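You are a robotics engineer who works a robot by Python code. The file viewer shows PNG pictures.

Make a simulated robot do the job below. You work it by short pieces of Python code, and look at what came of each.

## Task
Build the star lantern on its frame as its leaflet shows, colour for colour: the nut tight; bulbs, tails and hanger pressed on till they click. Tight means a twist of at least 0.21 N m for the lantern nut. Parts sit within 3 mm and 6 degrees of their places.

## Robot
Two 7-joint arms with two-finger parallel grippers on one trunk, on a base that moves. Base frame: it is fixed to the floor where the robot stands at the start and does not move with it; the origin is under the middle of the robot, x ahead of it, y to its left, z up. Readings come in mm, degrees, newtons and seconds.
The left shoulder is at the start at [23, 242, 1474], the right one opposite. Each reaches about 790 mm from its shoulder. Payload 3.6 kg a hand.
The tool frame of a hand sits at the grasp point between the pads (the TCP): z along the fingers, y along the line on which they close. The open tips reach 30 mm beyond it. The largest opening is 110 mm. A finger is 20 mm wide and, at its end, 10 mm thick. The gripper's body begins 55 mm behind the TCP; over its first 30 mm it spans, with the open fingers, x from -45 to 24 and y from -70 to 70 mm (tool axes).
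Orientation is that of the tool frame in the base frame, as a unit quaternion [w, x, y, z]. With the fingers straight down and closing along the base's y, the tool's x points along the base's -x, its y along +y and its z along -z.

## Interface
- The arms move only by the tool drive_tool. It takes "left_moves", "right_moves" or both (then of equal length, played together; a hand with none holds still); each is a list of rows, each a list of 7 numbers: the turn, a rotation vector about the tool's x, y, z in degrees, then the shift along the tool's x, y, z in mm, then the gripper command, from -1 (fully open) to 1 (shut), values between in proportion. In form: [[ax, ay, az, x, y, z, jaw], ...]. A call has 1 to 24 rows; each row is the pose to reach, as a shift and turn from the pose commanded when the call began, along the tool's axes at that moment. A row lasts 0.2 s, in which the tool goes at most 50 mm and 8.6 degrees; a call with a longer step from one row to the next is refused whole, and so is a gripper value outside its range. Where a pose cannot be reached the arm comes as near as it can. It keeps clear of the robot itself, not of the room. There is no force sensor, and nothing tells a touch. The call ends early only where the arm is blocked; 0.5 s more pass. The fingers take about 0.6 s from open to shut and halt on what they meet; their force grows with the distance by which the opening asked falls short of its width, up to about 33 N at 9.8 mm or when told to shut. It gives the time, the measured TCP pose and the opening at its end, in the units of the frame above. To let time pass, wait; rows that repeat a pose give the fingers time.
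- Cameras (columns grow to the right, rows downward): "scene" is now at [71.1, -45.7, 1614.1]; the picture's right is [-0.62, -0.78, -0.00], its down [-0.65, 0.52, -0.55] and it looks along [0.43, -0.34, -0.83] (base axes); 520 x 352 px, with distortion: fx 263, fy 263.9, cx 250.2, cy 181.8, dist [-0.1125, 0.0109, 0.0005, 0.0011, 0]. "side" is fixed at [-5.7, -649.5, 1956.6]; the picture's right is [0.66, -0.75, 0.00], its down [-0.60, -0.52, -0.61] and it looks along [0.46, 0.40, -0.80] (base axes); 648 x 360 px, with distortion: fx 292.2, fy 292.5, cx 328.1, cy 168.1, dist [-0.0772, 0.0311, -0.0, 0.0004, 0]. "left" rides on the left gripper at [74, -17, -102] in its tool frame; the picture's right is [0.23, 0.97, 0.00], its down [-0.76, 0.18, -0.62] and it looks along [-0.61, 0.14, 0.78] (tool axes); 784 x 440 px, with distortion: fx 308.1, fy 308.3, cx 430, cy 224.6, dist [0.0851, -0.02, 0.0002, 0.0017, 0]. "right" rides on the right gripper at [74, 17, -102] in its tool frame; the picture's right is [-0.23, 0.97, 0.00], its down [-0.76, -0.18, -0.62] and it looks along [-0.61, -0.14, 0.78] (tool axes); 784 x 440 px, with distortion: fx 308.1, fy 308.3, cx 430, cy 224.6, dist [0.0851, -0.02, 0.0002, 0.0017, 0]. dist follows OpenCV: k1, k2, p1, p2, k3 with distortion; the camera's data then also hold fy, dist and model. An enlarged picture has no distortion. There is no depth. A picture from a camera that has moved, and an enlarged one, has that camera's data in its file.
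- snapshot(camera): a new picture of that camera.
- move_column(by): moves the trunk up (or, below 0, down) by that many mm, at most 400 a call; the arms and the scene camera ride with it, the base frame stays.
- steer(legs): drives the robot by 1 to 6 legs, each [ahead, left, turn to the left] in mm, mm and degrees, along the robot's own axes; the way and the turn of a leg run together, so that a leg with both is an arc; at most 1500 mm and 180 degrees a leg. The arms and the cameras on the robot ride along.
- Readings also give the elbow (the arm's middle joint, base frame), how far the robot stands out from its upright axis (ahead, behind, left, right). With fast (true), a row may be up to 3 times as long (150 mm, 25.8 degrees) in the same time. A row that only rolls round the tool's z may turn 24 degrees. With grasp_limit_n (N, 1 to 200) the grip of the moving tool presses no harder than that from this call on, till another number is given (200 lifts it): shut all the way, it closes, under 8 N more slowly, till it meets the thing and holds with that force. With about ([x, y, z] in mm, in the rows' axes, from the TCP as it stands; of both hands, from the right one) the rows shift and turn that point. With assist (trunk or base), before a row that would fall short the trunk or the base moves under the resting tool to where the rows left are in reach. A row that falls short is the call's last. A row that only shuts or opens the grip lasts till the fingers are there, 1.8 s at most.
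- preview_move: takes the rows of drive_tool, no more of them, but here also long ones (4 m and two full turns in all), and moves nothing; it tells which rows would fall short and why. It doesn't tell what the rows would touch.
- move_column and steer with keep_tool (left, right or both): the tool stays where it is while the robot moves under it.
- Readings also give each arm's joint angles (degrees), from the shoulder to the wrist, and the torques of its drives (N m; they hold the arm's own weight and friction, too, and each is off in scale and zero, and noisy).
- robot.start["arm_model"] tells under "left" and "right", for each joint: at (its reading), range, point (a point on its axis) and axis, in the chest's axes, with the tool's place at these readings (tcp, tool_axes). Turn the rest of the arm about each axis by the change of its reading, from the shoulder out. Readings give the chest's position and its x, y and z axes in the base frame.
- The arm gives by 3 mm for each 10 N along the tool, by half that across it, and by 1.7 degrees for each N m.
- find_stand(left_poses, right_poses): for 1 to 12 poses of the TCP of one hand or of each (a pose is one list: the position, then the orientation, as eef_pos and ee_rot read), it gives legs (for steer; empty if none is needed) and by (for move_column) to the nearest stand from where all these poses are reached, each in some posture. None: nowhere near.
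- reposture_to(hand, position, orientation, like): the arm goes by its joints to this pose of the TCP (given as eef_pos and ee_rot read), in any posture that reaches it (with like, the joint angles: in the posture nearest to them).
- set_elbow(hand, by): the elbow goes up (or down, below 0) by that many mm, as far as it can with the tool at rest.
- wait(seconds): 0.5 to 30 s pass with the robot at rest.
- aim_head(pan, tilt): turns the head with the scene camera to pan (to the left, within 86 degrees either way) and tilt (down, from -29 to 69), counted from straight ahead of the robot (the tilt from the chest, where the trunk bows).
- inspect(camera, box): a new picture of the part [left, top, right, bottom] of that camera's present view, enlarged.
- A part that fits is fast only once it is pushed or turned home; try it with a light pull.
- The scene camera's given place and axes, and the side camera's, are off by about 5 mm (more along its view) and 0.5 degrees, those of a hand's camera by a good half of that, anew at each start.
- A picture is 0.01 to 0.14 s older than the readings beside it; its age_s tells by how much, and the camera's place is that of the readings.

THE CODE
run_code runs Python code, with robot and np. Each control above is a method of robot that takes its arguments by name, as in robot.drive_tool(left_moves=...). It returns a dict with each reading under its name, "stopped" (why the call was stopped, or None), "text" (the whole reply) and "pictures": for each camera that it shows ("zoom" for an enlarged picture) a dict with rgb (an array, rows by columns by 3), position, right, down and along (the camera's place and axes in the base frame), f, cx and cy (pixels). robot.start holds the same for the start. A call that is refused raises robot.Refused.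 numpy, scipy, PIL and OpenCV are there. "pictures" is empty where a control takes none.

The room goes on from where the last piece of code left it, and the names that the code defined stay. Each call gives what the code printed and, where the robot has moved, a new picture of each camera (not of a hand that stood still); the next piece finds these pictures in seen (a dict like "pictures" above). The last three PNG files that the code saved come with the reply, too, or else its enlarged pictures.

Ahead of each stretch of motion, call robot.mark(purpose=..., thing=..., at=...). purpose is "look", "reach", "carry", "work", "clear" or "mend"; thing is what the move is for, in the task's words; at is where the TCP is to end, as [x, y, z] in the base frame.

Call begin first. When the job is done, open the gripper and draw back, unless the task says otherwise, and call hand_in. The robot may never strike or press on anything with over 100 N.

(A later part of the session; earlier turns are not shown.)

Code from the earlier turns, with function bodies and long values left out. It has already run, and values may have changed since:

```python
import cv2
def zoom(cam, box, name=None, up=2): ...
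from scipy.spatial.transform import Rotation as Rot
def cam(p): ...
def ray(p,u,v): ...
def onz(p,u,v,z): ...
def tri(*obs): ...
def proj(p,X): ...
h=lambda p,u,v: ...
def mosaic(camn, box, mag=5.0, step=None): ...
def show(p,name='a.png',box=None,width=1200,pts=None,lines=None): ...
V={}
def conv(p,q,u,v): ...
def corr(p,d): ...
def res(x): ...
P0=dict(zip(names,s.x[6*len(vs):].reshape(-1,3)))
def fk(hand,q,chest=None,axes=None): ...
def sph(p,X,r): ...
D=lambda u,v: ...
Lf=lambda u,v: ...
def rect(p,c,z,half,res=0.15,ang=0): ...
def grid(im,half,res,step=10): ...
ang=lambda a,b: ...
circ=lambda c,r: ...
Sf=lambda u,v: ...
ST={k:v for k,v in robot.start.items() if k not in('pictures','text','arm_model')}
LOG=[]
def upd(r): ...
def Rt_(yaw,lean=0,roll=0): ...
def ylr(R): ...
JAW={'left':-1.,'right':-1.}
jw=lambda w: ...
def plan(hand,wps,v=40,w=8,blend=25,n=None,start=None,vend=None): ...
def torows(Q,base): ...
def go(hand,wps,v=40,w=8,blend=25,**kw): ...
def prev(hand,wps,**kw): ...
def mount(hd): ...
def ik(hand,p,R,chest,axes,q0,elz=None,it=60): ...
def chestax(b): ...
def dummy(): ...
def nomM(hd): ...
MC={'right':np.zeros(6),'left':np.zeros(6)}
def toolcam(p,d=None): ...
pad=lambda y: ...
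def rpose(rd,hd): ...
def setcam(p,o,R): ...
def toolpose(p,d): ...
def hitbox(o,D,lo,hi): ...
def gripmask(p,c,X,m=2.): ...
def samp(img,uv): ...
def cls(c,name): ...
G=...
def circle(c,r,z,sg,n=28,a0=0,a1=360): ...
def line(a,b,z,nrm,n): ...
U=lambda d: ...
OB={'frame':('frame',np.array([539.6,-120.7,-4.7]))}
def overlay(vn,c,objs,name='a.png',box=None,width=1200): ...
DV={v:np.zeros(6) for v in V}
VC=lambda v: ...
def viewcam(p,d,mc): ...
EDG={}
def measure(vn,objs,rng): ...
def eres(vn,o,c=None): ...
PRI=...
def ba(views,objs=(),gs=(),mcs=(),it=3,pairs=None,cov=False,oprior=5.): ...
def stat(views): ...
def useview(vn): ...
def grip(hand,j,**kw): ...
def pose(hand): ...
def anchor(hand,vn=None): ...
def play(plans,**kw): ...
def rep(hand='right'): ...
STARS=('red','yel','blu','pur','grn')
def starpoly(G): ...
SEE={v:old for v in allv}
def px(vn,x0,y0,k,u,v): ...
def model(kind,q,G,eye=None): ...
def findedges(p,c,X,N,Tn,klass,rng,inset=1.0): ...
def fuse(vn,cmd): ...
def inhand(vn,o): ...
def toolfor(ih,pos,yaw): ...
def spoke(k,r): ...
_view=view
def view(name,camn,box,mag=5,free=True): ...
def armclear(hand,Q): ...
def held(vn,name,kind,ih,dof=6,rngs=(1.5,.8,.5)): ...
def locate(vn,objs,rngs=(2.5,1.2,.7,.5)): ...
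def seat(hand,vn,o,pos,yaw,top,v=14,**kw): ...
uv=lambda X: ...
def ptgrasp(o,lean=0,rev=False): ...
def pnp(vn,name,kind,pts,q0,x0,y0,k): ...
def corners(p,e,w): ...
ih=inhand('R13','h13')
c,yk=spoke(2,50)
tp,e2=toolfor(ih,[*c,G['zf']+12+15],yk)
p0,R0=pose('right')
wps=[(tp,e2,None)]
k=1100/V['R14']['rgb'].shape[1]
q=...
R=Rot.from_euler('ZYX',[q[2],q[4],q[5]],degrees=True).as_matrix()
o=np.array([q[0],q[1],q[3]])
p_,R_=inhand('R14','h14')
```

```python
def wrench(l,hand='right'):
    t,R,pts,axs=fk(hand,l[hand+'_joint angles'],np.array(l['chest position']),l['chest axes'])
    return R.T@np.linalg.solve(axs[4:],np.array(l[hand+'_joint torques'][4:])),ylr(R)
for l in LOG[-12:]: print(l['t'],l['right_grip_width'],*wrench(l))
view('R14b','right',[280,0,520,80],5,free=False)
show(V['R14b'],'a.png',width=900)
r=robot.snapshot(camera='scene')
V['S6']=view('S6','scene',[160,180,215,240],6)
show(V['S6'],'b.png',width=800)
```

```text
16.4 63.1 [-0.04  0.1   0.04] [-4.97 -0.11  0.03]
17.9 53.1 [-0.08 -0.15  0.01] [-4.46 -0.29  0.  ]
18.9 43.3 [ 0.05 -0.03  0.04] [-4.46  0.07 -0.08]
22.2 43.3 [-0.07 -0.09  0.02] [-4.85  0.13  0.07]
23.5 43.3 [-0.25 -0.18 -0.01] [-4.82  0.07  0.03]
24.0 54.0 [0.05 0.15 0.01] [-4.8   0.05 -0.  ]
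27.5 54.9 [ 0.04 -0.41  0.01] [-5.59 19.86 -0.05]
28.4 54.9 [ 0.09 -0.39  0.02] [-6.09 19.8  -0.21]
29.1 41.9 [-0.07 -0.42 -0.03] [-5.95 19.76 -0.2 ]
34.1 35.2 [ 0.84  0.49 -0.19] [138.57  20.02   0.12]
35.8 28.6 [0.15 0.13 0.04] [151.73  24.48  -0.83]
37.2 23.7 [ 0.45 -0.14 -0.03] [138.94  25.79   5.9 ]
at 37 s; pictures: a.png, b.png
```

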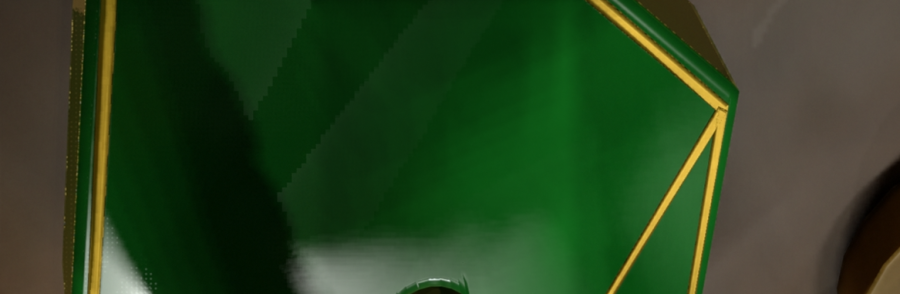

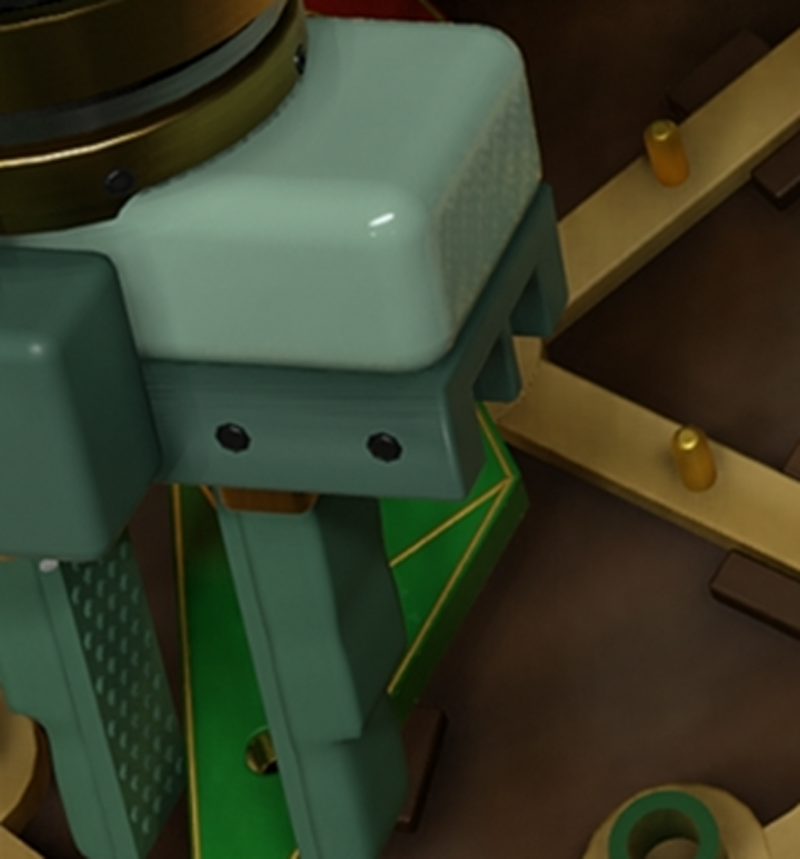

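```python
anchor('right','R14');ih=inhand('R14','h14')
c,yk=spoke(2,50);tp,e2=toolfor(ih,[*c,G['zf']+12+14.5],yk);print(tp,e2)
p0,R0=pose('right');e0=ylr(R0)
Q=plan('right',[(tp,e2,None)],v=15,w=3);Q=np.vstack([np.r_[p0,e0,1.],Q]);print(len(Q))
robot.mark(purpose="mend", thing="green star point", at=tp.tolist())
play({'right':Q},grasp_limit_n=6);rep();print(wrench(ST))
view('R15','right',[150,0,650,260],3.5)
locate('R15',['frame'])
try:
    q=held('R15','h15','grn',ih,rngs=(2.5,1.5,.8,.5));print(q,spoke(2,50),inhand('R15','h15')[0]);stat(['R15'])
except KeyError: print('no fit')
overlay('R15',VC('R15'),['frame','h15'],'a.png',width=1100)
```

```text
[477.49 -58.71 868.57] [134.2   25.5    8.91]
3
right t 38.1 pos [478.  -59.8 867.5] ylr [133.99  25.87   9.23] dev [ 0.51 -1.09 -1.07] w 23.1 q [45.4, 11.0, -58.5, 85.3, 111.3, -126.5, -30.5] tq [11.8, -2.65, 4.46, 3.92, 0.3, 0.3, 0.04] elb [379.4, -328.5, 1015.5] chest z 1246.7
(array([ 0.06, -0.34,  0.04]), array([133.9 ,  25.8 ,   9.18]))
R15 [-0.45  0.   -0.6  -0.07 -0.09  0.04] {'frame': (154, 0.1)}
[505.28 -89.93 138.84 842.64  -0.36  -0.61] (array([503.03, -87.14]), np.float64(139.28123825490258)) [48.38  0.55  4.51]
R15 [-0.45  0.   -0.6  -0.07 -0.09  0.04] {'frame': (154, 0.1), 'h15': (85, 0.03)}
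at 38 s; pictures: scene, right, side, a.png
```

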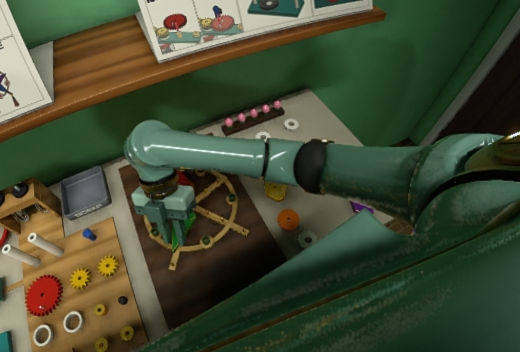

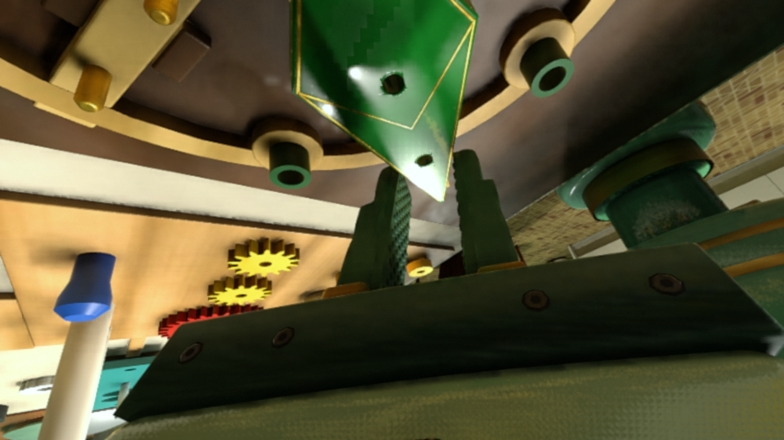

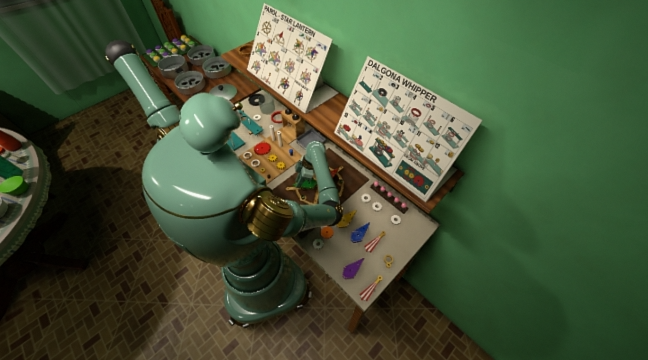

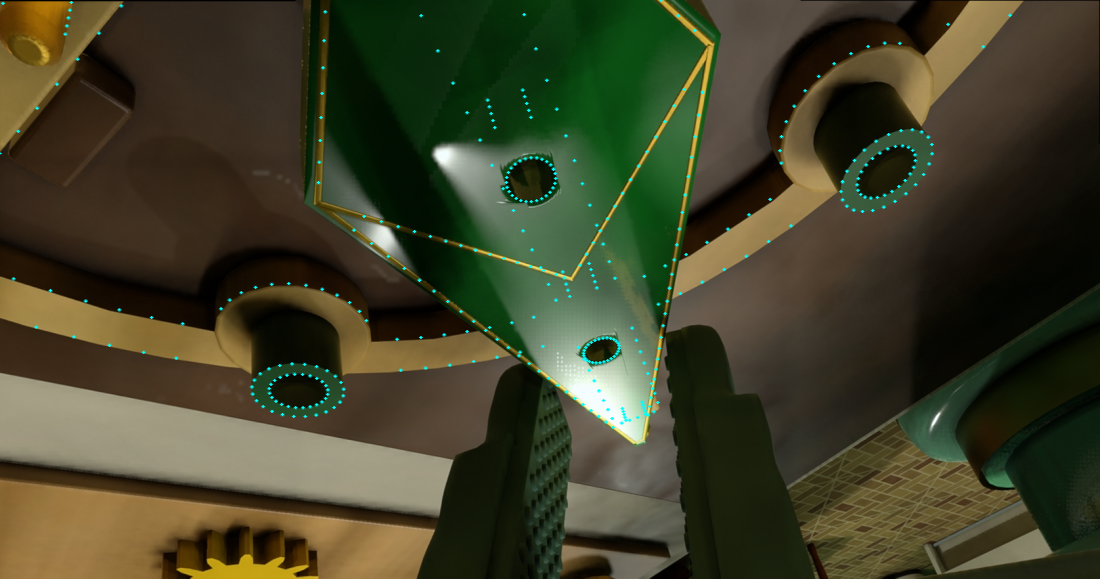

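```python
anchor('right','R15');p0,R0=pose('right');e0=ylr(R0);ih=inhand('R15','h15')
c,yk=spoke(2,51.0);e=e0+[yk-q[2],0,0];tp=np.r_[c,q[3]]-Rt_(*e)@ih[0]
dz=q[3]-(G['zf']+12.3);print(tp-p0,dz)
Q=np.array([np.r_[tp+[0,0,-z]+np.r_[a*U(yk),0],e,1.] for z,a in((.7,0),(3,0),(6,0),(10,-.4),(dz,-.6))])
robot.mark(purpose="carry", thing="green star point", at=Q[-1,:3].tolist())
play({'right':Q});rep();print(wrench(ST))
view('R16','right',[150,0,650,260],3.5,free=False)
locate('R16',['frame'])
try:
    q=held('R16','h16','grn',ih,rngs=(2.5,1.5,.8,.5));print(q,spoke(2,50),inhand('R16','h16')[0]);stat(['R16'])
except KeyError: print('no fit')
overlay('R16',VC('R16'),['frame','h16'],'a.png',width=1100)
```

```text
[-3.23  3.22  0.  ] 14.855686915734168
right t 39.6 pos [475.3 -55.3 859.5] ylr [134.75  26.31   8.08] dev [0.86 0.96 6.76] w 4.5 q [44.2, 10.0, -57.8, 83.8, 108.7, -124.9, -33.5] tq [6.28, 2.8, 0.21, 0.23, -1.15, -1.46, 0.1] elb [373.1, -321.8, 1011.7] chest z 1248.0
(array([-1.03,  1.41,  0.1 ]), array([134.66,  26.23,   8.14]))
R16 [ 2.23  2.13 -0.08  0.03 -0.1  -0.08] {'frame': (100, 0.14)}
[503.82 -82.25 137.82 831.39  -1.89  -2.37] (array([503.03, -87.14]), np.float64(139.28123825490258)) [47.52  0.67  7.98]
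R16 [ 2.23  2.13 -0.08  0.03 -0.1  -0.08] {'frame': (100, 0.14), 'h16': (22, 0.06)}
at 40 s; pictures: scene, right, side, a.png
```

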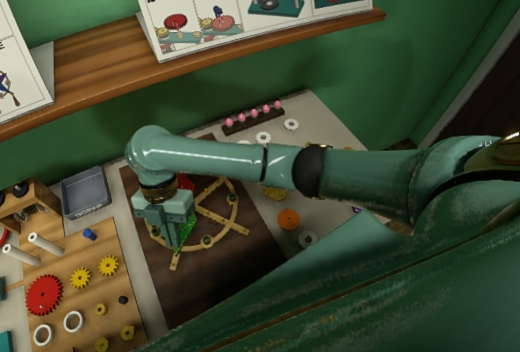

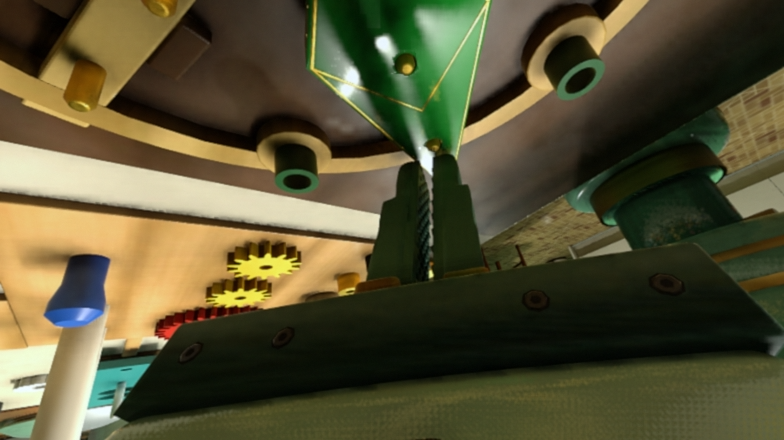

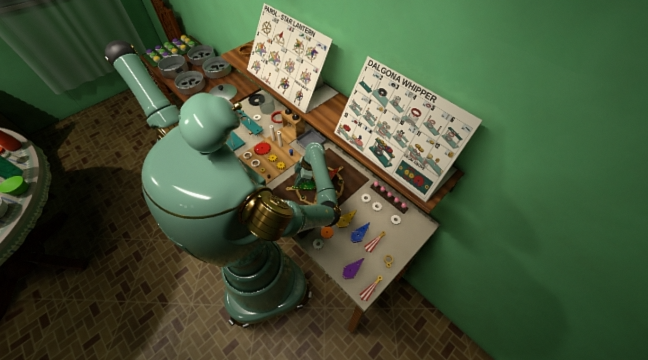

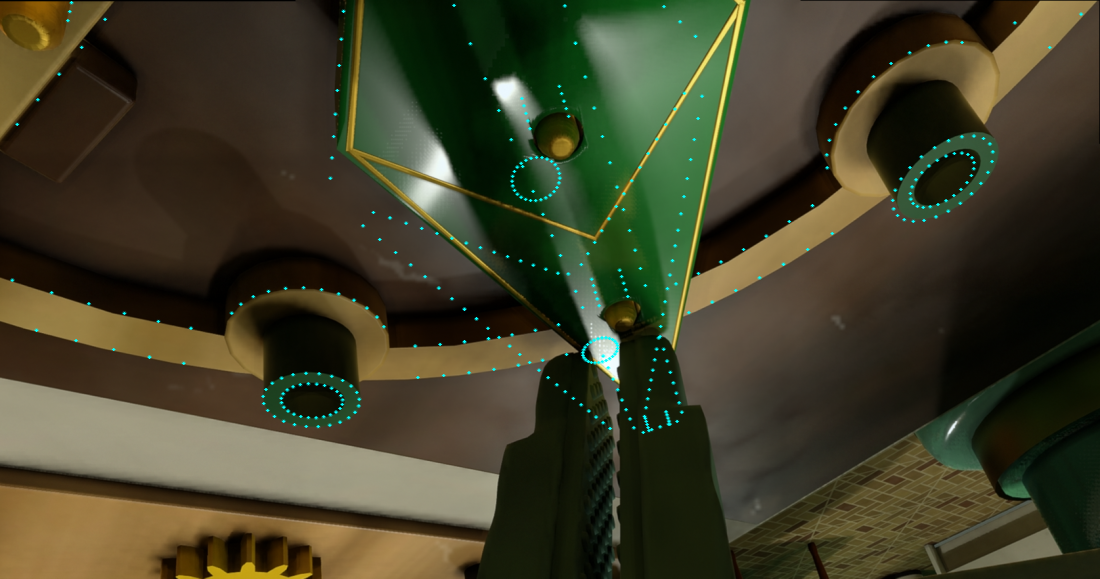

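```python
p0,R0=pose('right')
g,e=ptgrasp('yel');print(g,e)
robot.mark(purpose="clear", thing="green star point", at=(p0+[0,0,45]).tolist())
JAW['right']=jw(5)
wps=[(p0+[0,0,22],None,jw(5)),(p0+[0,-10,45],(125,18,4),jw(30)),([g[0]-5,g[1]+40,885],(e[0]+15,0,0),jw(56)),(g+[0,0,22],(e[0],0,0),jw(56))]
Q=plan('right',wps,v=40,blend=15);print(len(Q),prev('right',wps),armclear('right',Q))
play({'right':Q[:3]})
robot.mark(purpose="reach", thing="yellow star point", at=g.tolist())
play({'right':Q[3:]});rep()
view('R17','right',[230,0,784,300],3)
locate('R17',['yel','frame','blu','ros1','ros2'])
overlay('R17',VC('R17'),SEE['R17'],'a.png',width=1000)
def check(vn,items,box):
    view(vn,'scene',box,6);locate(vn,['frame'],rngs=(2.,1.,.6))
    for nm,kind,kk in items:
        c,yk=spoke(kk,50);OB[nm]=(kind,np.r_[c,yk,G['zf']+12,0,0])
        for rng in(1.5,.8): measure(vn,[nm],rng);ba([],[nm],pairs=[(vn,nm)],oprior=1.)
        print(nm,OB[nm][1]-np.r_[c,yk,G['zf']+12,0,0],int(EDG[vn,nm][3].sum()))
    overlay(vn,VC(vn),['frame']+[i[0] for i in items],'b.png',width=800)
check('S7',[('redF','red',0),('grnF','grn',2)],[135,150,255,275])
```

```text
[ 495.43 -324.4   832.44] (np.float64(-7.526626270200285), 0)
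21 every row is in reach 30.1
right t 45.0 pos [ 493.9 -326.   851.8] ylr [-7.57  0.11  0.12] dev [-1.53 -1.6  -2.64] w 55.4 q [30.7, 50.3, -47.4, 111.7, 86.9, -109.5, 89.1] tq [9.71, 5.66, 5.95, 3.5, -0.03, -0.01, 0.01] elb [278.5, -515.0, 1061.3] chest z 1247.6
R17 [-2.26  0.26 -0.6   0.12  0.05  0.19] {'yel': (120, 0.07), 'frame': (99, 0.14), 'blu': (89, 0.03)}
S7 [-0.69  0.46  0.09 -0.02  0.04  0.09] {'frame': (689, 0.09)}
redF [-0.01  0.27 -0.16  0.48 -0.22  0.17] 73
grnF [ 0.31 -0.66 -0.22  0.05  0.91  1.4 ] 130
at 45 s; pictures: scene, right, side, a.png, b.png
```

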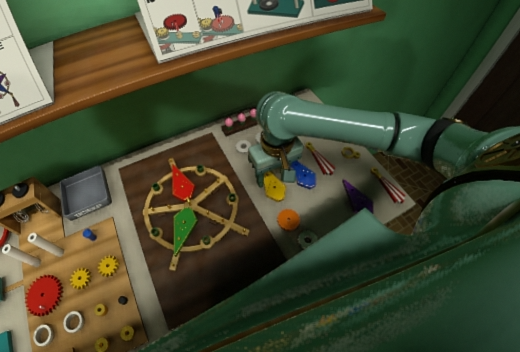

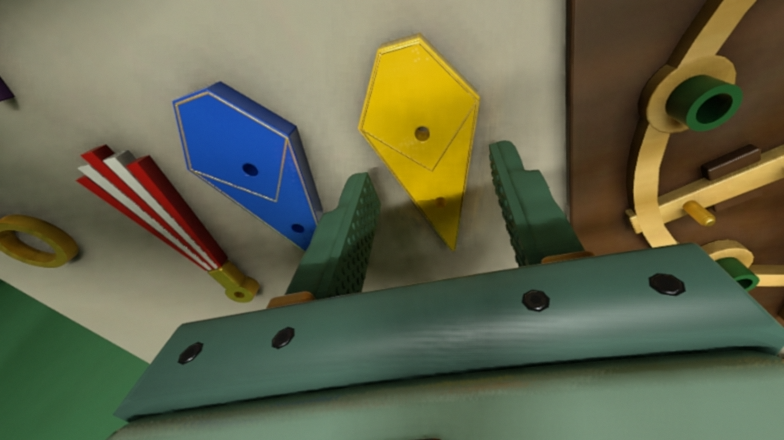

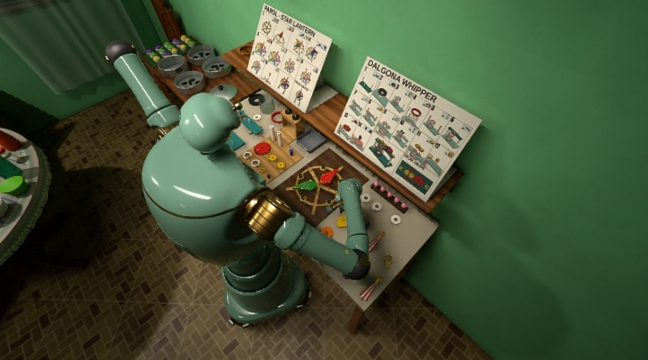

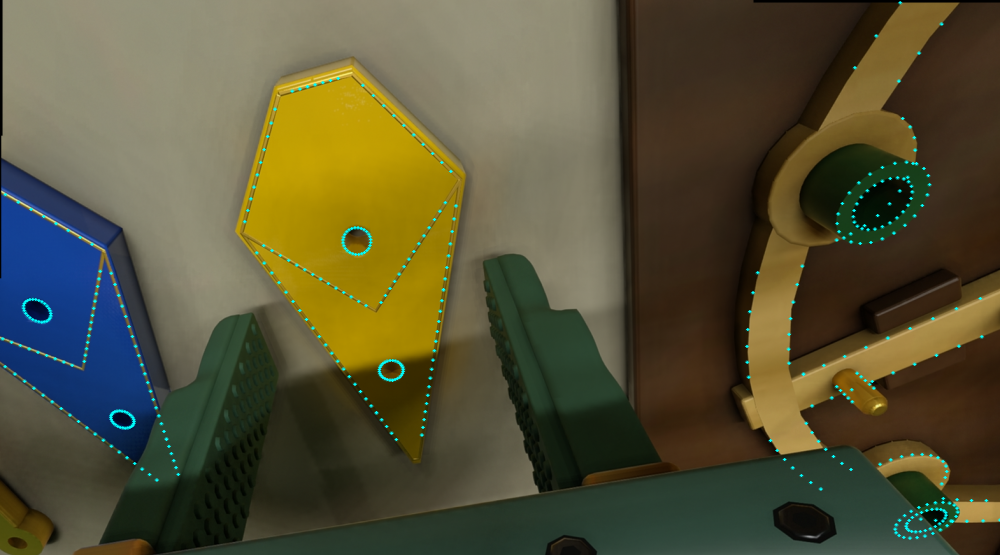

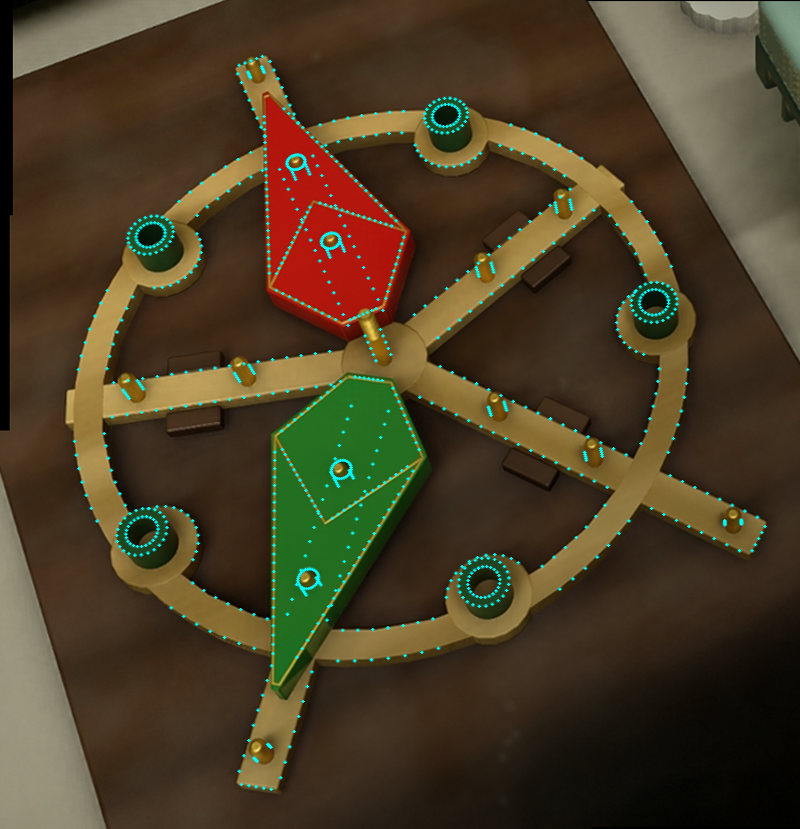

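```python
def rawread(vn):
    t=V[vn]['read']['t'];return next((l for l in reversed(LOG) if l['t']==t),V[vn]['read'])
ms=[]
for vn in V:
    p=V[vn]
    if p['cam']=='right':
        t,R=rpose(rawread(vn),'right');o,Rc=cam(p);on,Rn=nomM('right')
        ms.append(np.r_[R.T@(o-t)-on,np.degrees(Rot.from_matrix(R.T@Rc@Rn.T).as_rotvec())])
ms=np.array(ms);print(ms.mean(0),ms.std(0))
def setprior(vn):
    p=V[vn];hd=p['cam'];rd=rawread(vn);t,R=rpose(rd,hd);o,Rc=cam(p);on,Rn=nomM(hd)
    R2=Rot.from_matrix(Rc@Rn.T);Rm=Rot.concatenate([Rot.from_matrix(R),R2]).mean();t2=o-R2.as_matrix()@on
    old=toolpose(p,DV[vn]);p['read']=dict(rd);p['read'][hd+'_eef_pos']=((t+t2)/2).tolist();p['read'][hd+'_ee_rot']=np.roll(Rm.as_quat(),1).tolist()
    DV[vn]=np.r_[old[0]-(t+t2)/2,np.degrees(Rot.from_matrix(old[1]@Rm.as_matrix().T).as_rotvec())]
for vn in V:
    if V[vn]['cam'] in('left','right'): setprior(vn)
PRI['right']=PRI['left']=np.repeat([.65,.1],3)
def view(name,camn,box,mag=5,free=True):
    p=_view(name,camn,box,mag);DV[name]=np.zeros(6)
    if camn in('left','right'): setprior(name);DV[name][:]=0
    return p
SEE.pop('R16',None)
STATIC=['frame','red','red2','red3','red5','yel','blu','pur','grn','ora','ros1','ros2','ros3','ros4','t1','t2','hg']
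def globalba(gs=()):
    views=[v for v in SEE if any((v,o) in EDG for o in SEE[v])]
    pairs=[(v,o) for v in views for o in SEE[v] if (v,o) in EDG and o in STATIC]
    sd=ba(views,[o for o in STATIC if any(pp[1]==o for pp in pairs)],list(gs),list(MC),it=2,cov=True,pairs=pairs)
    for m in MC: print(m,MC[m],np.array([sd['m',m,i] for i in range(6)]))
    print('frame',OB['frame'][1],{g:round(float(G[g]),2) for g in gs})
ZS=['zf','zs','zp','zo','zr','zt']
globalba(ZS)
print({v:DV[v].round(1).tolist() for v in SEE if v[0]=='R'})
```

```text
[-0.32 -0.1   0.72  0.01  0.01  0.02] [1.16 0.82 1.02 0.06 0.08 0.1 ]
right [ 1.22 -1.38  2.98 -0.23 -0.52  0.35] [0.23 0.84 0.69 0.04 0.05 0.04]
left [ 0.04  0.46 -1.76  0.01  0.06 -0.13] [0.71 1.05 0.92 0.1  0.1  0.1 ]
scene [ 2.88  3.    5.09 -0.2   0.36  0.24] [0.84 1.07 1.03 0.11 0.12 0.12]
side [ 1.47  0.99 -3.09 -0.3   0.11  0.18] [1.19 1.43 0.87 0.07 0.07 0.07]
frame [ 541.12 -120.92   -4.83] {'zf': 814.28, 'zs': 828.47, 'zp': 810.42, 'zo': 806.45, 'zr': 808.49, 'zt': 808.58}
{'R0': [-0.7, 0.1, -0.2, 0.1, 0.0, 0.0], 'R1': [0.4, -0.2, 0.0, -0.0, -0.0, -0.0], 'R2': [0.2, -0.4, 0.2, 0.0, -0.0, -0.1], 'R3': [-0.4, 0.7, 0.0, -0.0, 0.0, -0.1], 'R4': [0.1, 0.1, 0.1, -0.1, -0.0, 0.1], 'R5': [0.5, -0.5, -0.9, 0.0, -0.1, -0.0], 'R6': [1.0, -1.1, 0.4, 0.0, -0.0, -0.0], 'R7': [-0.5, 0.3, 0.1, -0.0, -0.0, 0.0], 'R8': [0.2, 1.0, -0.5, -0.0, -0.0, -0.0], 'R9': [-0.1, -0.6, -0.1, -0.0, 0.0, -0.1], 'R10': [0.4, 0.1, -0.1, 0.0, 0.0, -0.0], 'R12': [0.4, -0.6, 0.2, -0.0, -0.0, -0.0], 'R13': [0.2, 0.1, -0.5, -0.0, -0.0, 0.0], 'R14': [-0.1, 0.4, 0.3, -0.1, -0.0, 0.0], 'R15': [-0.5, 0.2, 0.0, -0.0, -0.1, 0.1], 'R17': [-0.9, 0.5, 0.8, 0.1, -0.0, 0.1]}
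at 45 s; pictures: none, as the robot has not moved
```

```python
d=812-G['zp']
for g_ in ZS: G[g_]+=d
globalba(['zf','zs','zo','zr','zt'])
print('red in hand',inhand('R7','red5')[0],inhand('R7','red5')[1][:,0])
locate('R17',SEE['R17'],rngs=(.7,))
anchor('right','R17')
g,e=ptgrasp('yel');print(g,e,pose('right')[0])
robot.mark(purpose="reach", thing="yellow star point", at=g.tolist())
go('right',[(g,(e[0],0,0),jw(56))],v=25);rep()
grip('right',1,grasp_limit_n=12);rep()
def graspfit(vn,name,kind,src,box=(300,0,560,290),mag=4,hand='right',rngs=(2.5,1.2,.6)):
    view(vn,hand,list(box),mag)
    OB[name]=(kind,OB[src][1].copy())
    for rng in rngs: measure(vn,[name],rng);ba([],[name],pairs=[(vn,name)])
    ih=inhand(vn,name);q=held(vn,name,kind,ih,dof=6 if kind in STARS else 4,rngs=(.8,.5));ih=inhand(vn,name)
    print('held at',q,'was',OB[src][1],'in hand',ih[0]);stat([vn]);overlay(vn,VC(vn),[name],'a.png',width=520);return ih
ih=graspfit('R18','h18','yel','yel')
```

```text
right [ 1.29 -0.18  1.97 -0.24 -0.53  0.36] [0.23 0.25 0.2  0.04 0.05 0.04]
left [-0.08  1.55 -2.73  0.    0.06 -0.13] [0.7  0.73 0.67 0.1  0.1  0.1 ]
scene [ 2.76  1.96  3.95 -0.2   0.37  0.24] [0.84 0.82 0.71 0.11 0.12 0.12]
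side [ 1.59  0.07 -4.08 -0.3   0.12  0.18] [1.19 1.3  0.52 0.07 0.07 0.07]
frame [ 541.43 -121.02   -4.84] {'zf': 815.84, 'zs': 830.03, 'zo': 808.02, 'zr': 810.08, 'zt': 810.2}
red in hand [20.66  0.22 19.55] [-1. -0.  0.]
R17 [-0.9   0.49  0.8   0.06  0.02  0.1 ] {'yel': (121, 0.07), 'frame': (98, 0.11), 'blu': (94, 0.04)}
[ 495.38 -325.46  832.8 ] (np.float64(-7.708921932424595), 0) [ 493.4  -325.24  852.22]
right t 46.1 pos [ 496.3 -325.5  834.3] ylr [-7.91  0.22  0.13] dev [ 0.92 -0.04  1.5 ] w 55.4 q [29.5, 48.7, -47.7, 108.5, 83.7, -106.9, 86.6] tq [9.18, 6.02, 6.3, 3.73, -0.06, 0.09, 0.05] elb [276.0, -515.2, 1052.4] chest z 1247.6
right t 47.6 pos [ 496.6 -325.9  834.1] ylr [-8.02  0.11  0.01] dev [ 1.22 -0.44  1.3 ] w 43.9 q [29.7, 48.6, -47.7, 108.3, 83.8, -106.9, 86.5] tq [9.77, 5.43, 5.84, 3.21, 0.16, -0.02, 0.07] elb [276.6, -513.3, 1050.9] chest z 1247.6
held at [ 477.   -323.19   -7.75  812.25   -0.61    0.1 ] was [ 476.56 -322.91   -7.71] in hand [20.01  0.15 21.17]
R18 [0. 0. 0. 0. 0. 0.] {'h18': (133, 0.06)}
at 48 s; pictures: scene, right, side, a.png
```

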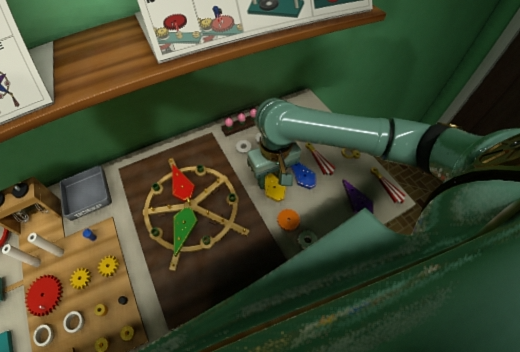

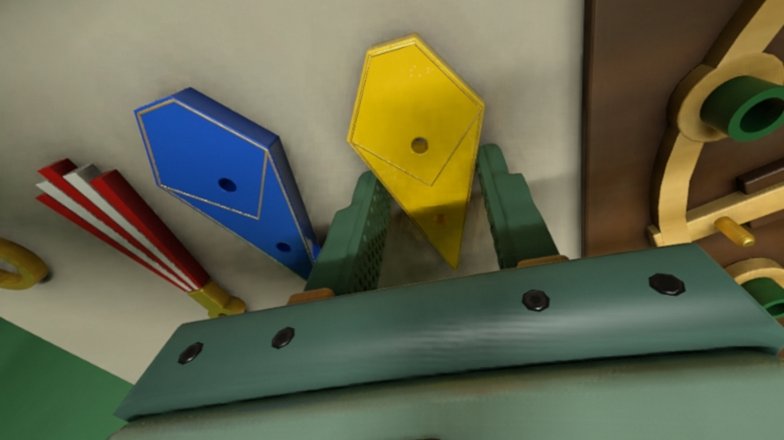

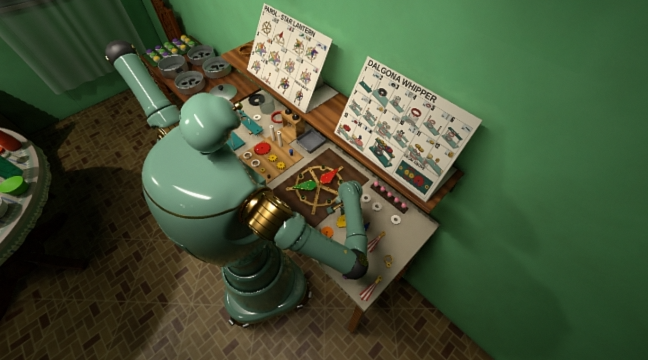

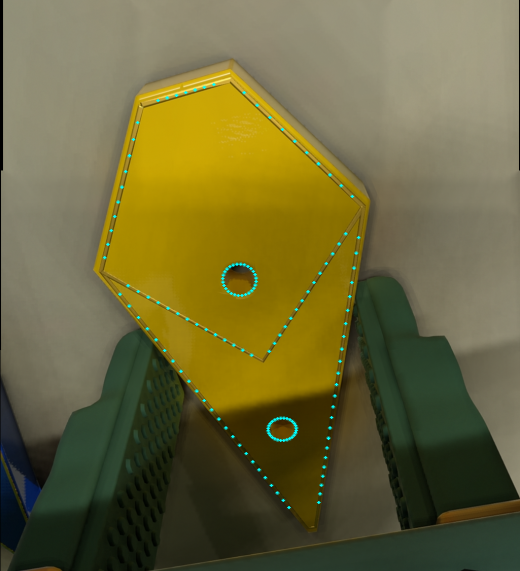

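```python
_m2=model
def model(kind,q,G,eye=None):
    out=_m2(kind,q,G,eye)
    if kind=='yel': out[5]=np.where(out[4]=='wire',.08,1.)
    return out
q=held('R18','h18','yel',ih,dof=4,rngs=(.8,.5));ih=inhand('R18','h18');print(q,ih[0])
def studgap(Q,ih,poly=None):
    poly=starpoly(G) if poly is None else poly;f=OB['frame'][1];best=1e3
    QQ=np.array([np.interp(np.linspace(0,len(Q)-1,len(Q)*5),np.arange(len(Q)),Q[:,k]) for k in range(7)]).T
    for q in QQ:
        R=Rt_(*q[3:6]);X=(np.c_[poly,np.full(len(poly),-12)]@ih[1].T+ih[0])@R.T+q[:3]
        d=-cv2.pointPolygonTest(X[:,:2].astype(np.float32),(float(f[0]),float(f[1])),True)-4.7
        best=min(best,max(d,X[:,2].min()-852))
    return round(best,1)
c,yk=spoke(1,50);tp,e2=toolfor(ih,[*c,G['zf']+12+20],yk);print(tp,e2)
p0=pose('right')[0]
wps=[(p0+[0,0,45],None,None),([485,-220,880],35,None),([495,-50,880],e2[0],None),([574,-40,872],e2[0],None),(tp,e2[0],None)]
Q=plan('right',wps,v=40,blend=35);print(len(Q),prev('right',wps),armclear('right',Q),studgap(Q,ih))
robot.mark(purpose="carry", thing="yellow star point", at=tp.tolist())
play({'right':Q});rep()
view('R19','right',[150,0,700,290],3.5)
locate('R19',['frame'])
q=held('R19','h19','yel',ih,dof=4);print(q,spoke(1,50),inhand('R19','h19')[0]);stat(['R19'])
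overlay('R19',VC('R19'),['frame','h19'],'a.png',width=1100)
```

```text
[ 476.6  -322.94   -7.86  813.33] [20.45  0.34 20.1 ]
[569.14 -56.26 867.94] [67.03  0.01  0.03]
15 every row is in reach 21.9 8.4
right t 51.0 pos [571.8 -57.8 870. ] ylr [66.59 -0.    0.  ] dev [ 2.66 -1.54  2.06] w 43.9 q [51.6, 4.7, -61.2, 78.3, 83.9, -122.1, 33.6] tq [14.87, -3.46, 5.0, 3.79, -0.05, 0.09, 0.03] elb [400.1, -291.1, 1038.2] chest z 1248.5
R19 [ 0.78  0.51  0.17 -0.    0.01 -0.13] {'frame': (149, 0.08)}
[563.89 -75.39  66.79 849.65] (array([560.84, -74.94]), np.float64(67.15924066699701)) [20.3   0.29 20.45]
R19 [ 0.78  0.51  0.17 -0.    0.01 -0.13] {'frame': (149, 0.08), 'h19': (126, 0.07)}
at 51 s; pictures: scene, right, side, a.png
```

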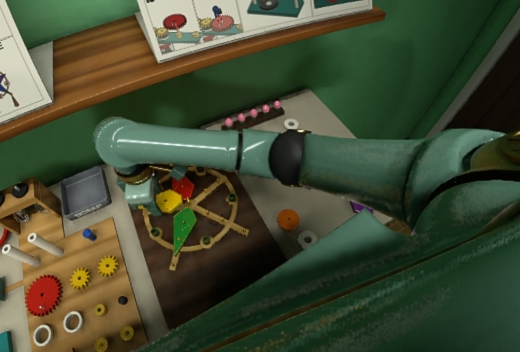

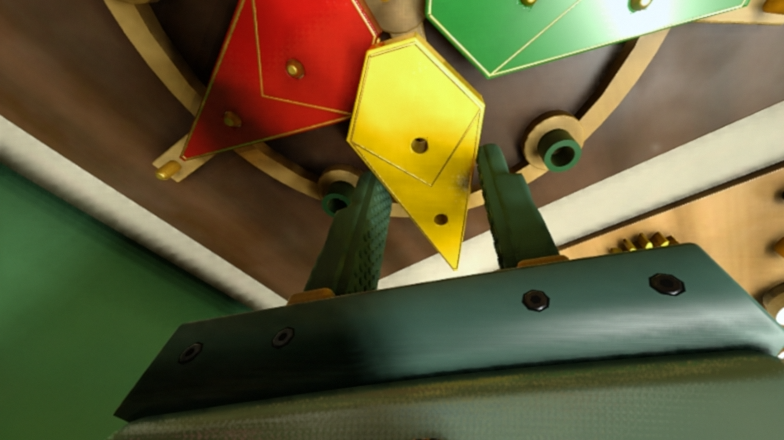

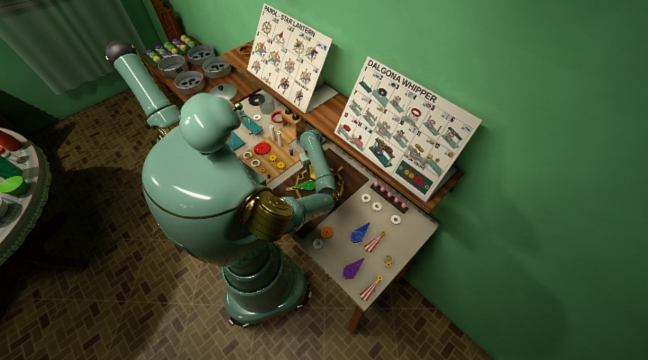

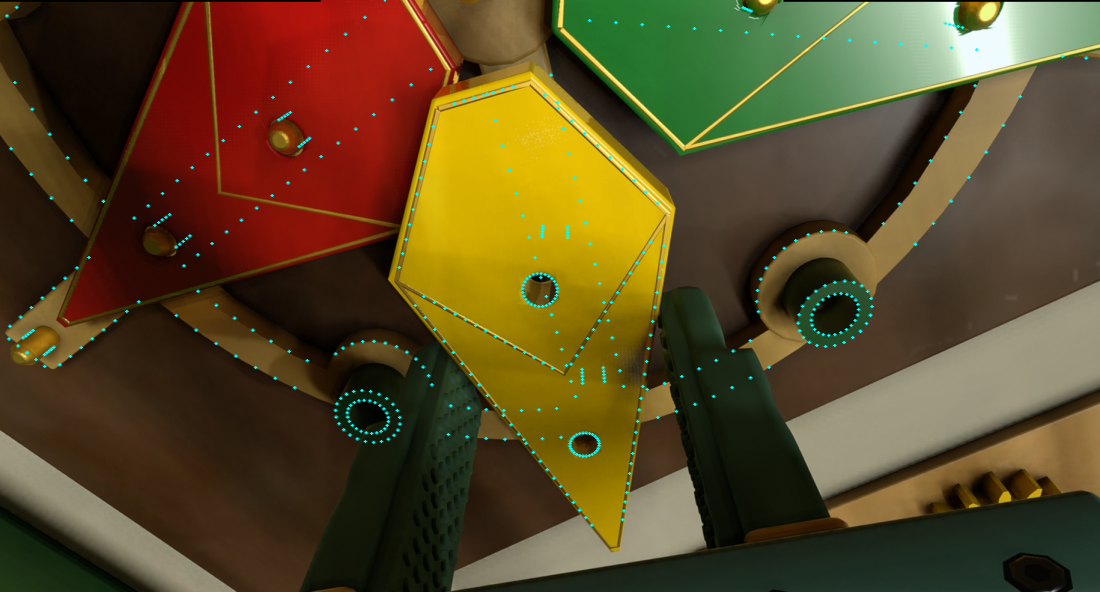

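```python
robot.mark(purpose="carry", thing="yellow star point", at=[569,-56,848])
seat('right','R19','h19',c,yk,G['zf']+12.3);print(wrench(ST)[0])
view('R20','right',[150,0,700,290],3)
locate('R20',['frame']);print(held('R20','h20','yel',inhand('R19','h19'),dof=4),inhand('R20','h20')[0])
for nm in('redF','grnF'):
    for rng in(1.,.5): measure('R20',[nm],rng);ba([],[nm],pairs=[('R20',nm)],oprior=1.)
    print(nm,OB[nm][1])
overlay('R20',VC('R20'),['h20','redF','grnF'],'a.png',width=900)
```

```text
shift [ -3.17   0.5  -21.51] dyaw 0.37
right t 52.8 pos [568.1 -55.4 847.7] ylr [67.    0.03 -0.16] dev [-0.99  1.01 -0.9 ] w 43.6 q [50.0, 4.2, -61.9, 75.9, 79.7, -117.8, 29.8] tq [11.44, -2.12, 3.37, 2.92, -0.02, -0.05, 0.04] elb [392.1, -290.3, 1033.5] chest z 1247.7
[0.   0.09 0.04]
R20 [ 0.2  -0.29  0.48 -0.01 -0.   -0.04] {'frame': (124, 0.07)}
[560.56 -74.45  67.05 828.32] [21.03  0.25 19.87]
redF [ 591.35 -124.74   -4.9   827.05   -0.3     0.5 ]
grnF [503.49 -88.77 138.86 827.76   0.83   0.56]
at 53 s; pictures: scene, right, side, a.png
```

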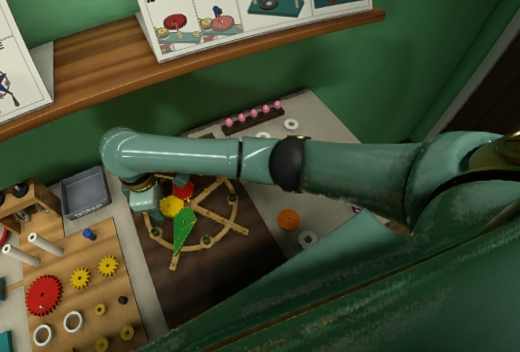

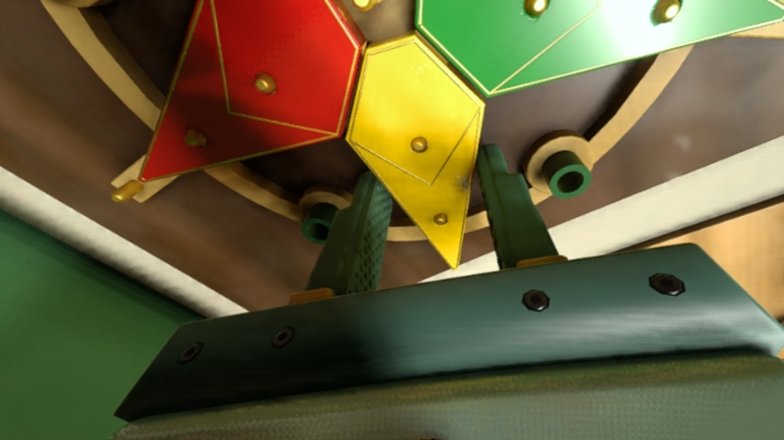

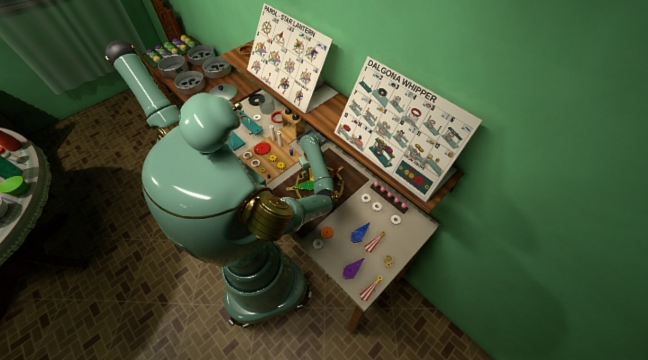

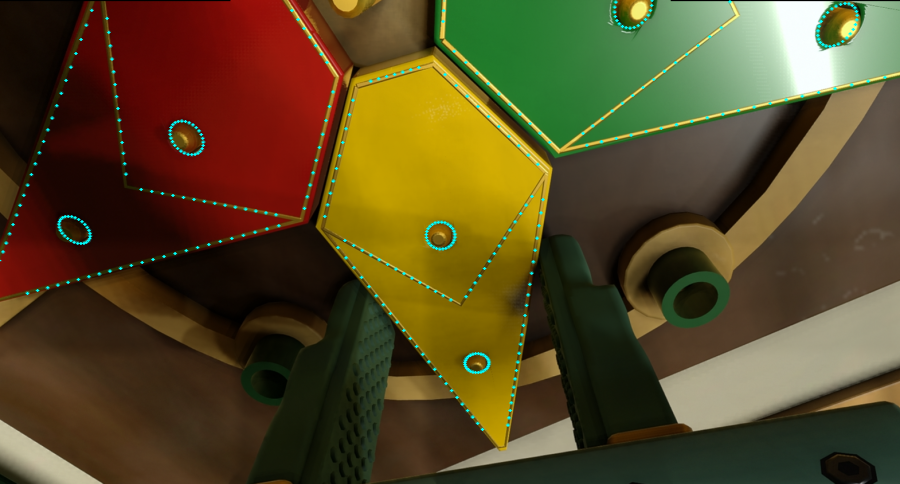

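```python
OB['yelF']=('yel',OB['h20'][1].copy())
def handpts(w):
    P=[]
    for sg in(1,-1):
        for z,t,xx in((30,10,10),(18,10,10),(4,19,11),(-15,19,11),(-38,24,15)):
            P+=[[x,sg*(w/2+y),z] for x in(-xx,0,xx) for y in(0,t/2,t)]
    P+=[[x,y,-55] for x in np.linspace(-45,24,5) for y in np.linspace(-72,72,11)]
    P+=[[x,y,-85] for x in(55,75,95) for y in(-35,-15,0,15,35)]
    return np.array(P,float)
OBST={'stud':(*OB['frame'][1][:2],5,852)}
for k_ in range(5): OBST['sock%d'%k_]=(*(OB['frame'][1][:2]+102*U(OB['frame'][1][2]+36+72*k_)),9,830)
for i in range(1,6): OBST['bulb%d'%i]=(P0['bulb%d'%i][0]+2,P0['bulb%d'%i][1],12,857)
def gaps(Q,skip=(),extra=None):
    QQ=np.array([np.interp(np.linspace(0,len(Q)-1,len(Q)*5),np.arange(len(Q)),Q[:,k]) for k in range(7)]).T;out={}
    for q in QQ:
        P=handpts((1-q[6])*55 if q[6]<1 else ST[CUR[0]+'_grip_width'])
        if extra is not None:P=np.vstack([P,extra])
        X=P@Rt_(*q[3:6]).T+q[:3]
        for n,(x,y,r,top) in OBST.items():
            if n in skip: continue
            d=np.hypot(np.maximum(np.hypot(X[:,0]-x,X[:,1]-y)-r,0),np.maximum(X[:,2]-top,0)).min();out[n]=min(out.get(n,1e3),d)
    return {n:round(float(d),1) for n,d in out.items() if d<15}
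CUR=['right']
def chk(hand,wps,skip=(),extra=None,**kw):
    CUR[0]=hand;Q=plan(hand,wps,**kw);print('rows',len(Q),prev(hand,wps,**kw),'shelf',armclear(hand,Q),gaps(Q,skip,extra));return Q
p0=pose('right')[0]
robot.mark(purpose="clear", thing="yellow star point", at=(p0+[0,0,28]).tolist())
grip('right',jw(54))
g,e=ptgrasp('pur',0,True);print(g,e)
Q=chk('right',[(p0+[0,0,30],None,None),([490,-80,892],85,None),(g+[8,40,50],e[0]-12,jw(56)),(g+[0,0,22],e[0],jw(56))],blend=14)
robot.mark(purpose="reach", thing="purple star point", at=g.tolist())
play({'right':Q});rep()
view('R21','right',[200,0,700,300],3)
locate('R21',['pur','t2','hg','ora','ros4'])
overlay('R21',VC('R21'),SEE['R21'],'a.png',width=900)
```

```text
[ 343.19 -483.56  832.8 ] (np.float64(173.1446634804717), 0)
rows 16 every row is in reach shelf 17.0 {'sock0': 14.4, 'sock1': 14.5}
right t 57.3 pos [ 343.5 -485.7  854.7] ylr [173.46  -0.24   0.22] dev [ 0.31 -2.14 -0.1 ] w 60.7 q [-1.7, 96.7, -44.9, 124.8, 73.2, -52.0, -114.2] tq [4.58, 12.06, 4.58, 0.81, 0.07, 0.09, -0.01] elb [189.8, -602.3, 1259.5] chest z 1248.0
R21 [ 1.42 -0.09 -0.03  0.01 -0.05 -0.  ] {'pur': (147, 0.03), 't2': (13, 0.1)}
at 57 s; pictures: scene, right, side, a.png
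```

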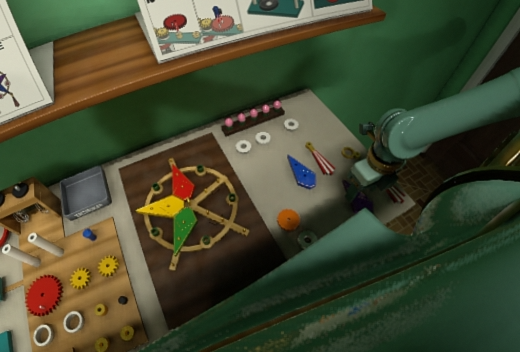

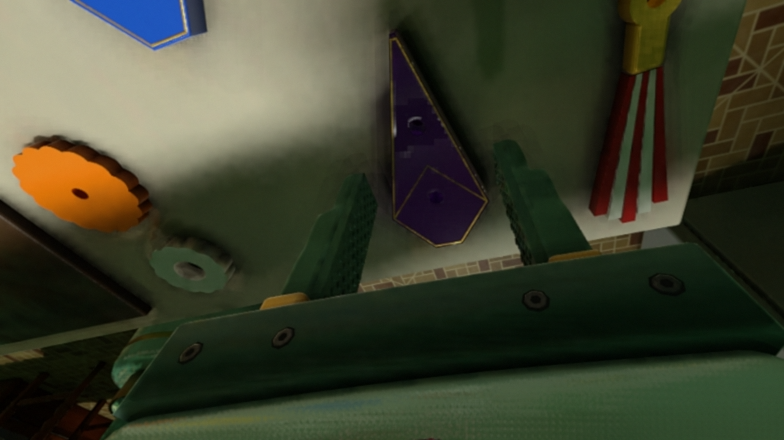

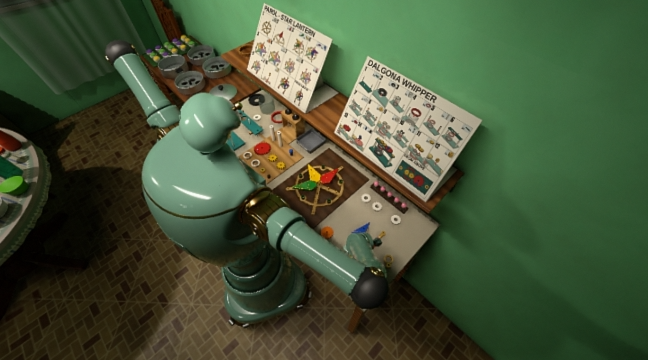

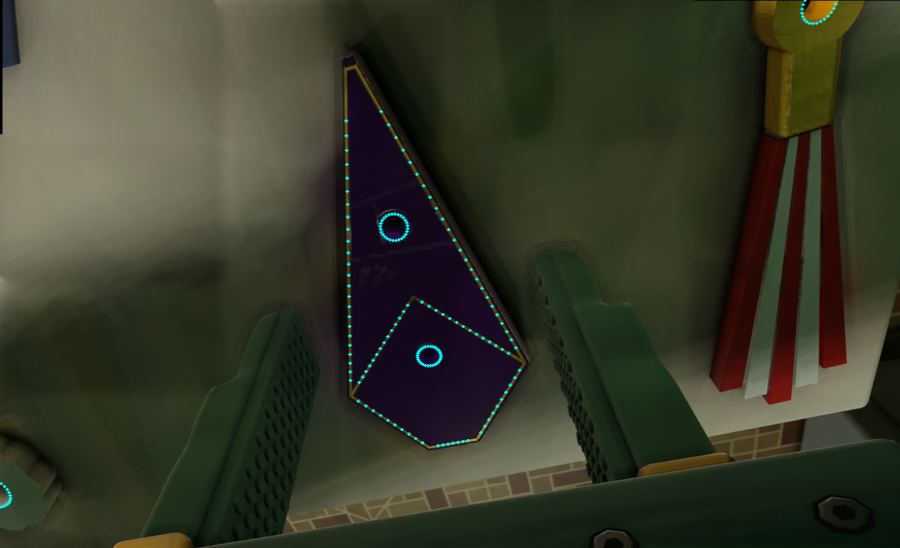

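```python
anchor('right','R21')
go('right',[(g,(e[0],0,0),jw(60))],v=25);rep()
grip('right',1,grasp_limit_n=12);rep()
ih=graspfit('R22','h22','pur','pur',box=(330,0,560,280))
def simarm(hand,Q,q0=None,l=None,wts=None):
    l=l or ST;q=np.array(q0 if q0 is not None else l[hand+'_joint angles'],float);ch=np.array(l['chest position']);ax=l['chest axes'];out=[]
    QQ=np.array([np.interp(np.linspace(0,len(Q)-1,len(Q)*4),np.arange(len(Q)),Q[:,k]) for k in range(7)]).T
    Wi=np.diag(1/np.array(wts if wts is not None else np.ones(7),float))
    for tq in QQ:
        for _ in range(3):
            t,R,pts,axs=fk(hand,q,ch,ax);J=np.vstack([np.cross(axs,t-pts).T/1000,axs.T])
            er=np.r_[(tq[:3]-t)/1000,Rot.from_matrix(Rt_(*tq[3:6])@R.T).as_rotvec()]
            q=q+np.degrees(Wi@J.T@np.linalg.solve(J@Wi@J.T+1e-6*np.eye(6),er))
        out.append((q.copy(),pts[3],pts[5]))
    return out
def foregap(el,W):
    best=1e3
    for s_ in np.linspace(0,1,15):
        X=W+(el-W)*s_;u=X[:2]@U(-4.72);r=50 if s_<.1 or s_>.9 else 40
        best=min(best,np.hypot(max(583.5-u,0),max(1132-X[2],0))-r)
    return best
l0=next(l for l in LOG if l['t']==52.8)
o=simarm('right',Q,l=l0);print('predicted',o[-1][0].round(0),o[-1][1].round(0))
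c,yk=spoke(4,50);tp,e2=toolfor(ih,[*c,G['zf']+12+20],yk);print(tp,e2)
p0=pose('right')[0]
wps=[(p0+[0,0,42],None,None),([tp[0]-10,tp[1]-50,876],e2[0],None),(tp,e2[0],None)]
Q=chk('right',wps,blend=25);print(studgap(Q,ih));o=simarm('right',Q);print('predicted',o[-1][0].round(0),o[-1][1].round(0),min(foregap(a[1],a[2]) for a in o))
```

```text
right t 58.5 pos [ 342.2 -482.3  829.9] ylr [173.46  -0.24   0.22] dev [-0.99  1.26 -2.9 ] w 60.1 q [-2.4, 91.9, -45.1, 122.0, 70.5, -53.5, -113.8] tq [4.22, 11.07, 4.61, 1.61, 0.01, 0.02, 0.04] elb [184.6, -604.4, 1233.5] chest z 1248.0
right t 60.2 pos [ 343.3 -483.   831.4] ylr [173.12   0.35  -0.09] dev [ 0.11  0.56 -1.4 ] w 44.8 q [-2.3, 91.8, -44.8, 121.7, 71.7, -54.0, -114.3] tq [3.86, 11.73, 4.52, 1.49, -0.03, 0.12, 0.03] elb [187.8, -601.1, 1236.0] chest z 1248.0
held at [ 323.89 -480.99   -6.7   812.66    0.43   -0.12] was [ 324.33 -481.29   -6.86] in hand [-19.     0.16  19.41]
R22 [0. 0. 0. 0. 0. 0.] {'h22': (130, 0.04)}
predicted [  -1.   97.  -45.  125.   74.  -52. -114.] [ 190. -603. 1259.]
[ 557.19 -188.16  867.29] [103.    -0.12  -0.15]
rows 13 every row is in reach shelf 21.1 {'sock3': 13.9}
8.3
predicted [  45.   25.  -55.   96.   89. -124.   -8.] [ 365. -402. 1030.] 21.07942109642191
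at 60 s; pictures: scene, right, side, a.png
```

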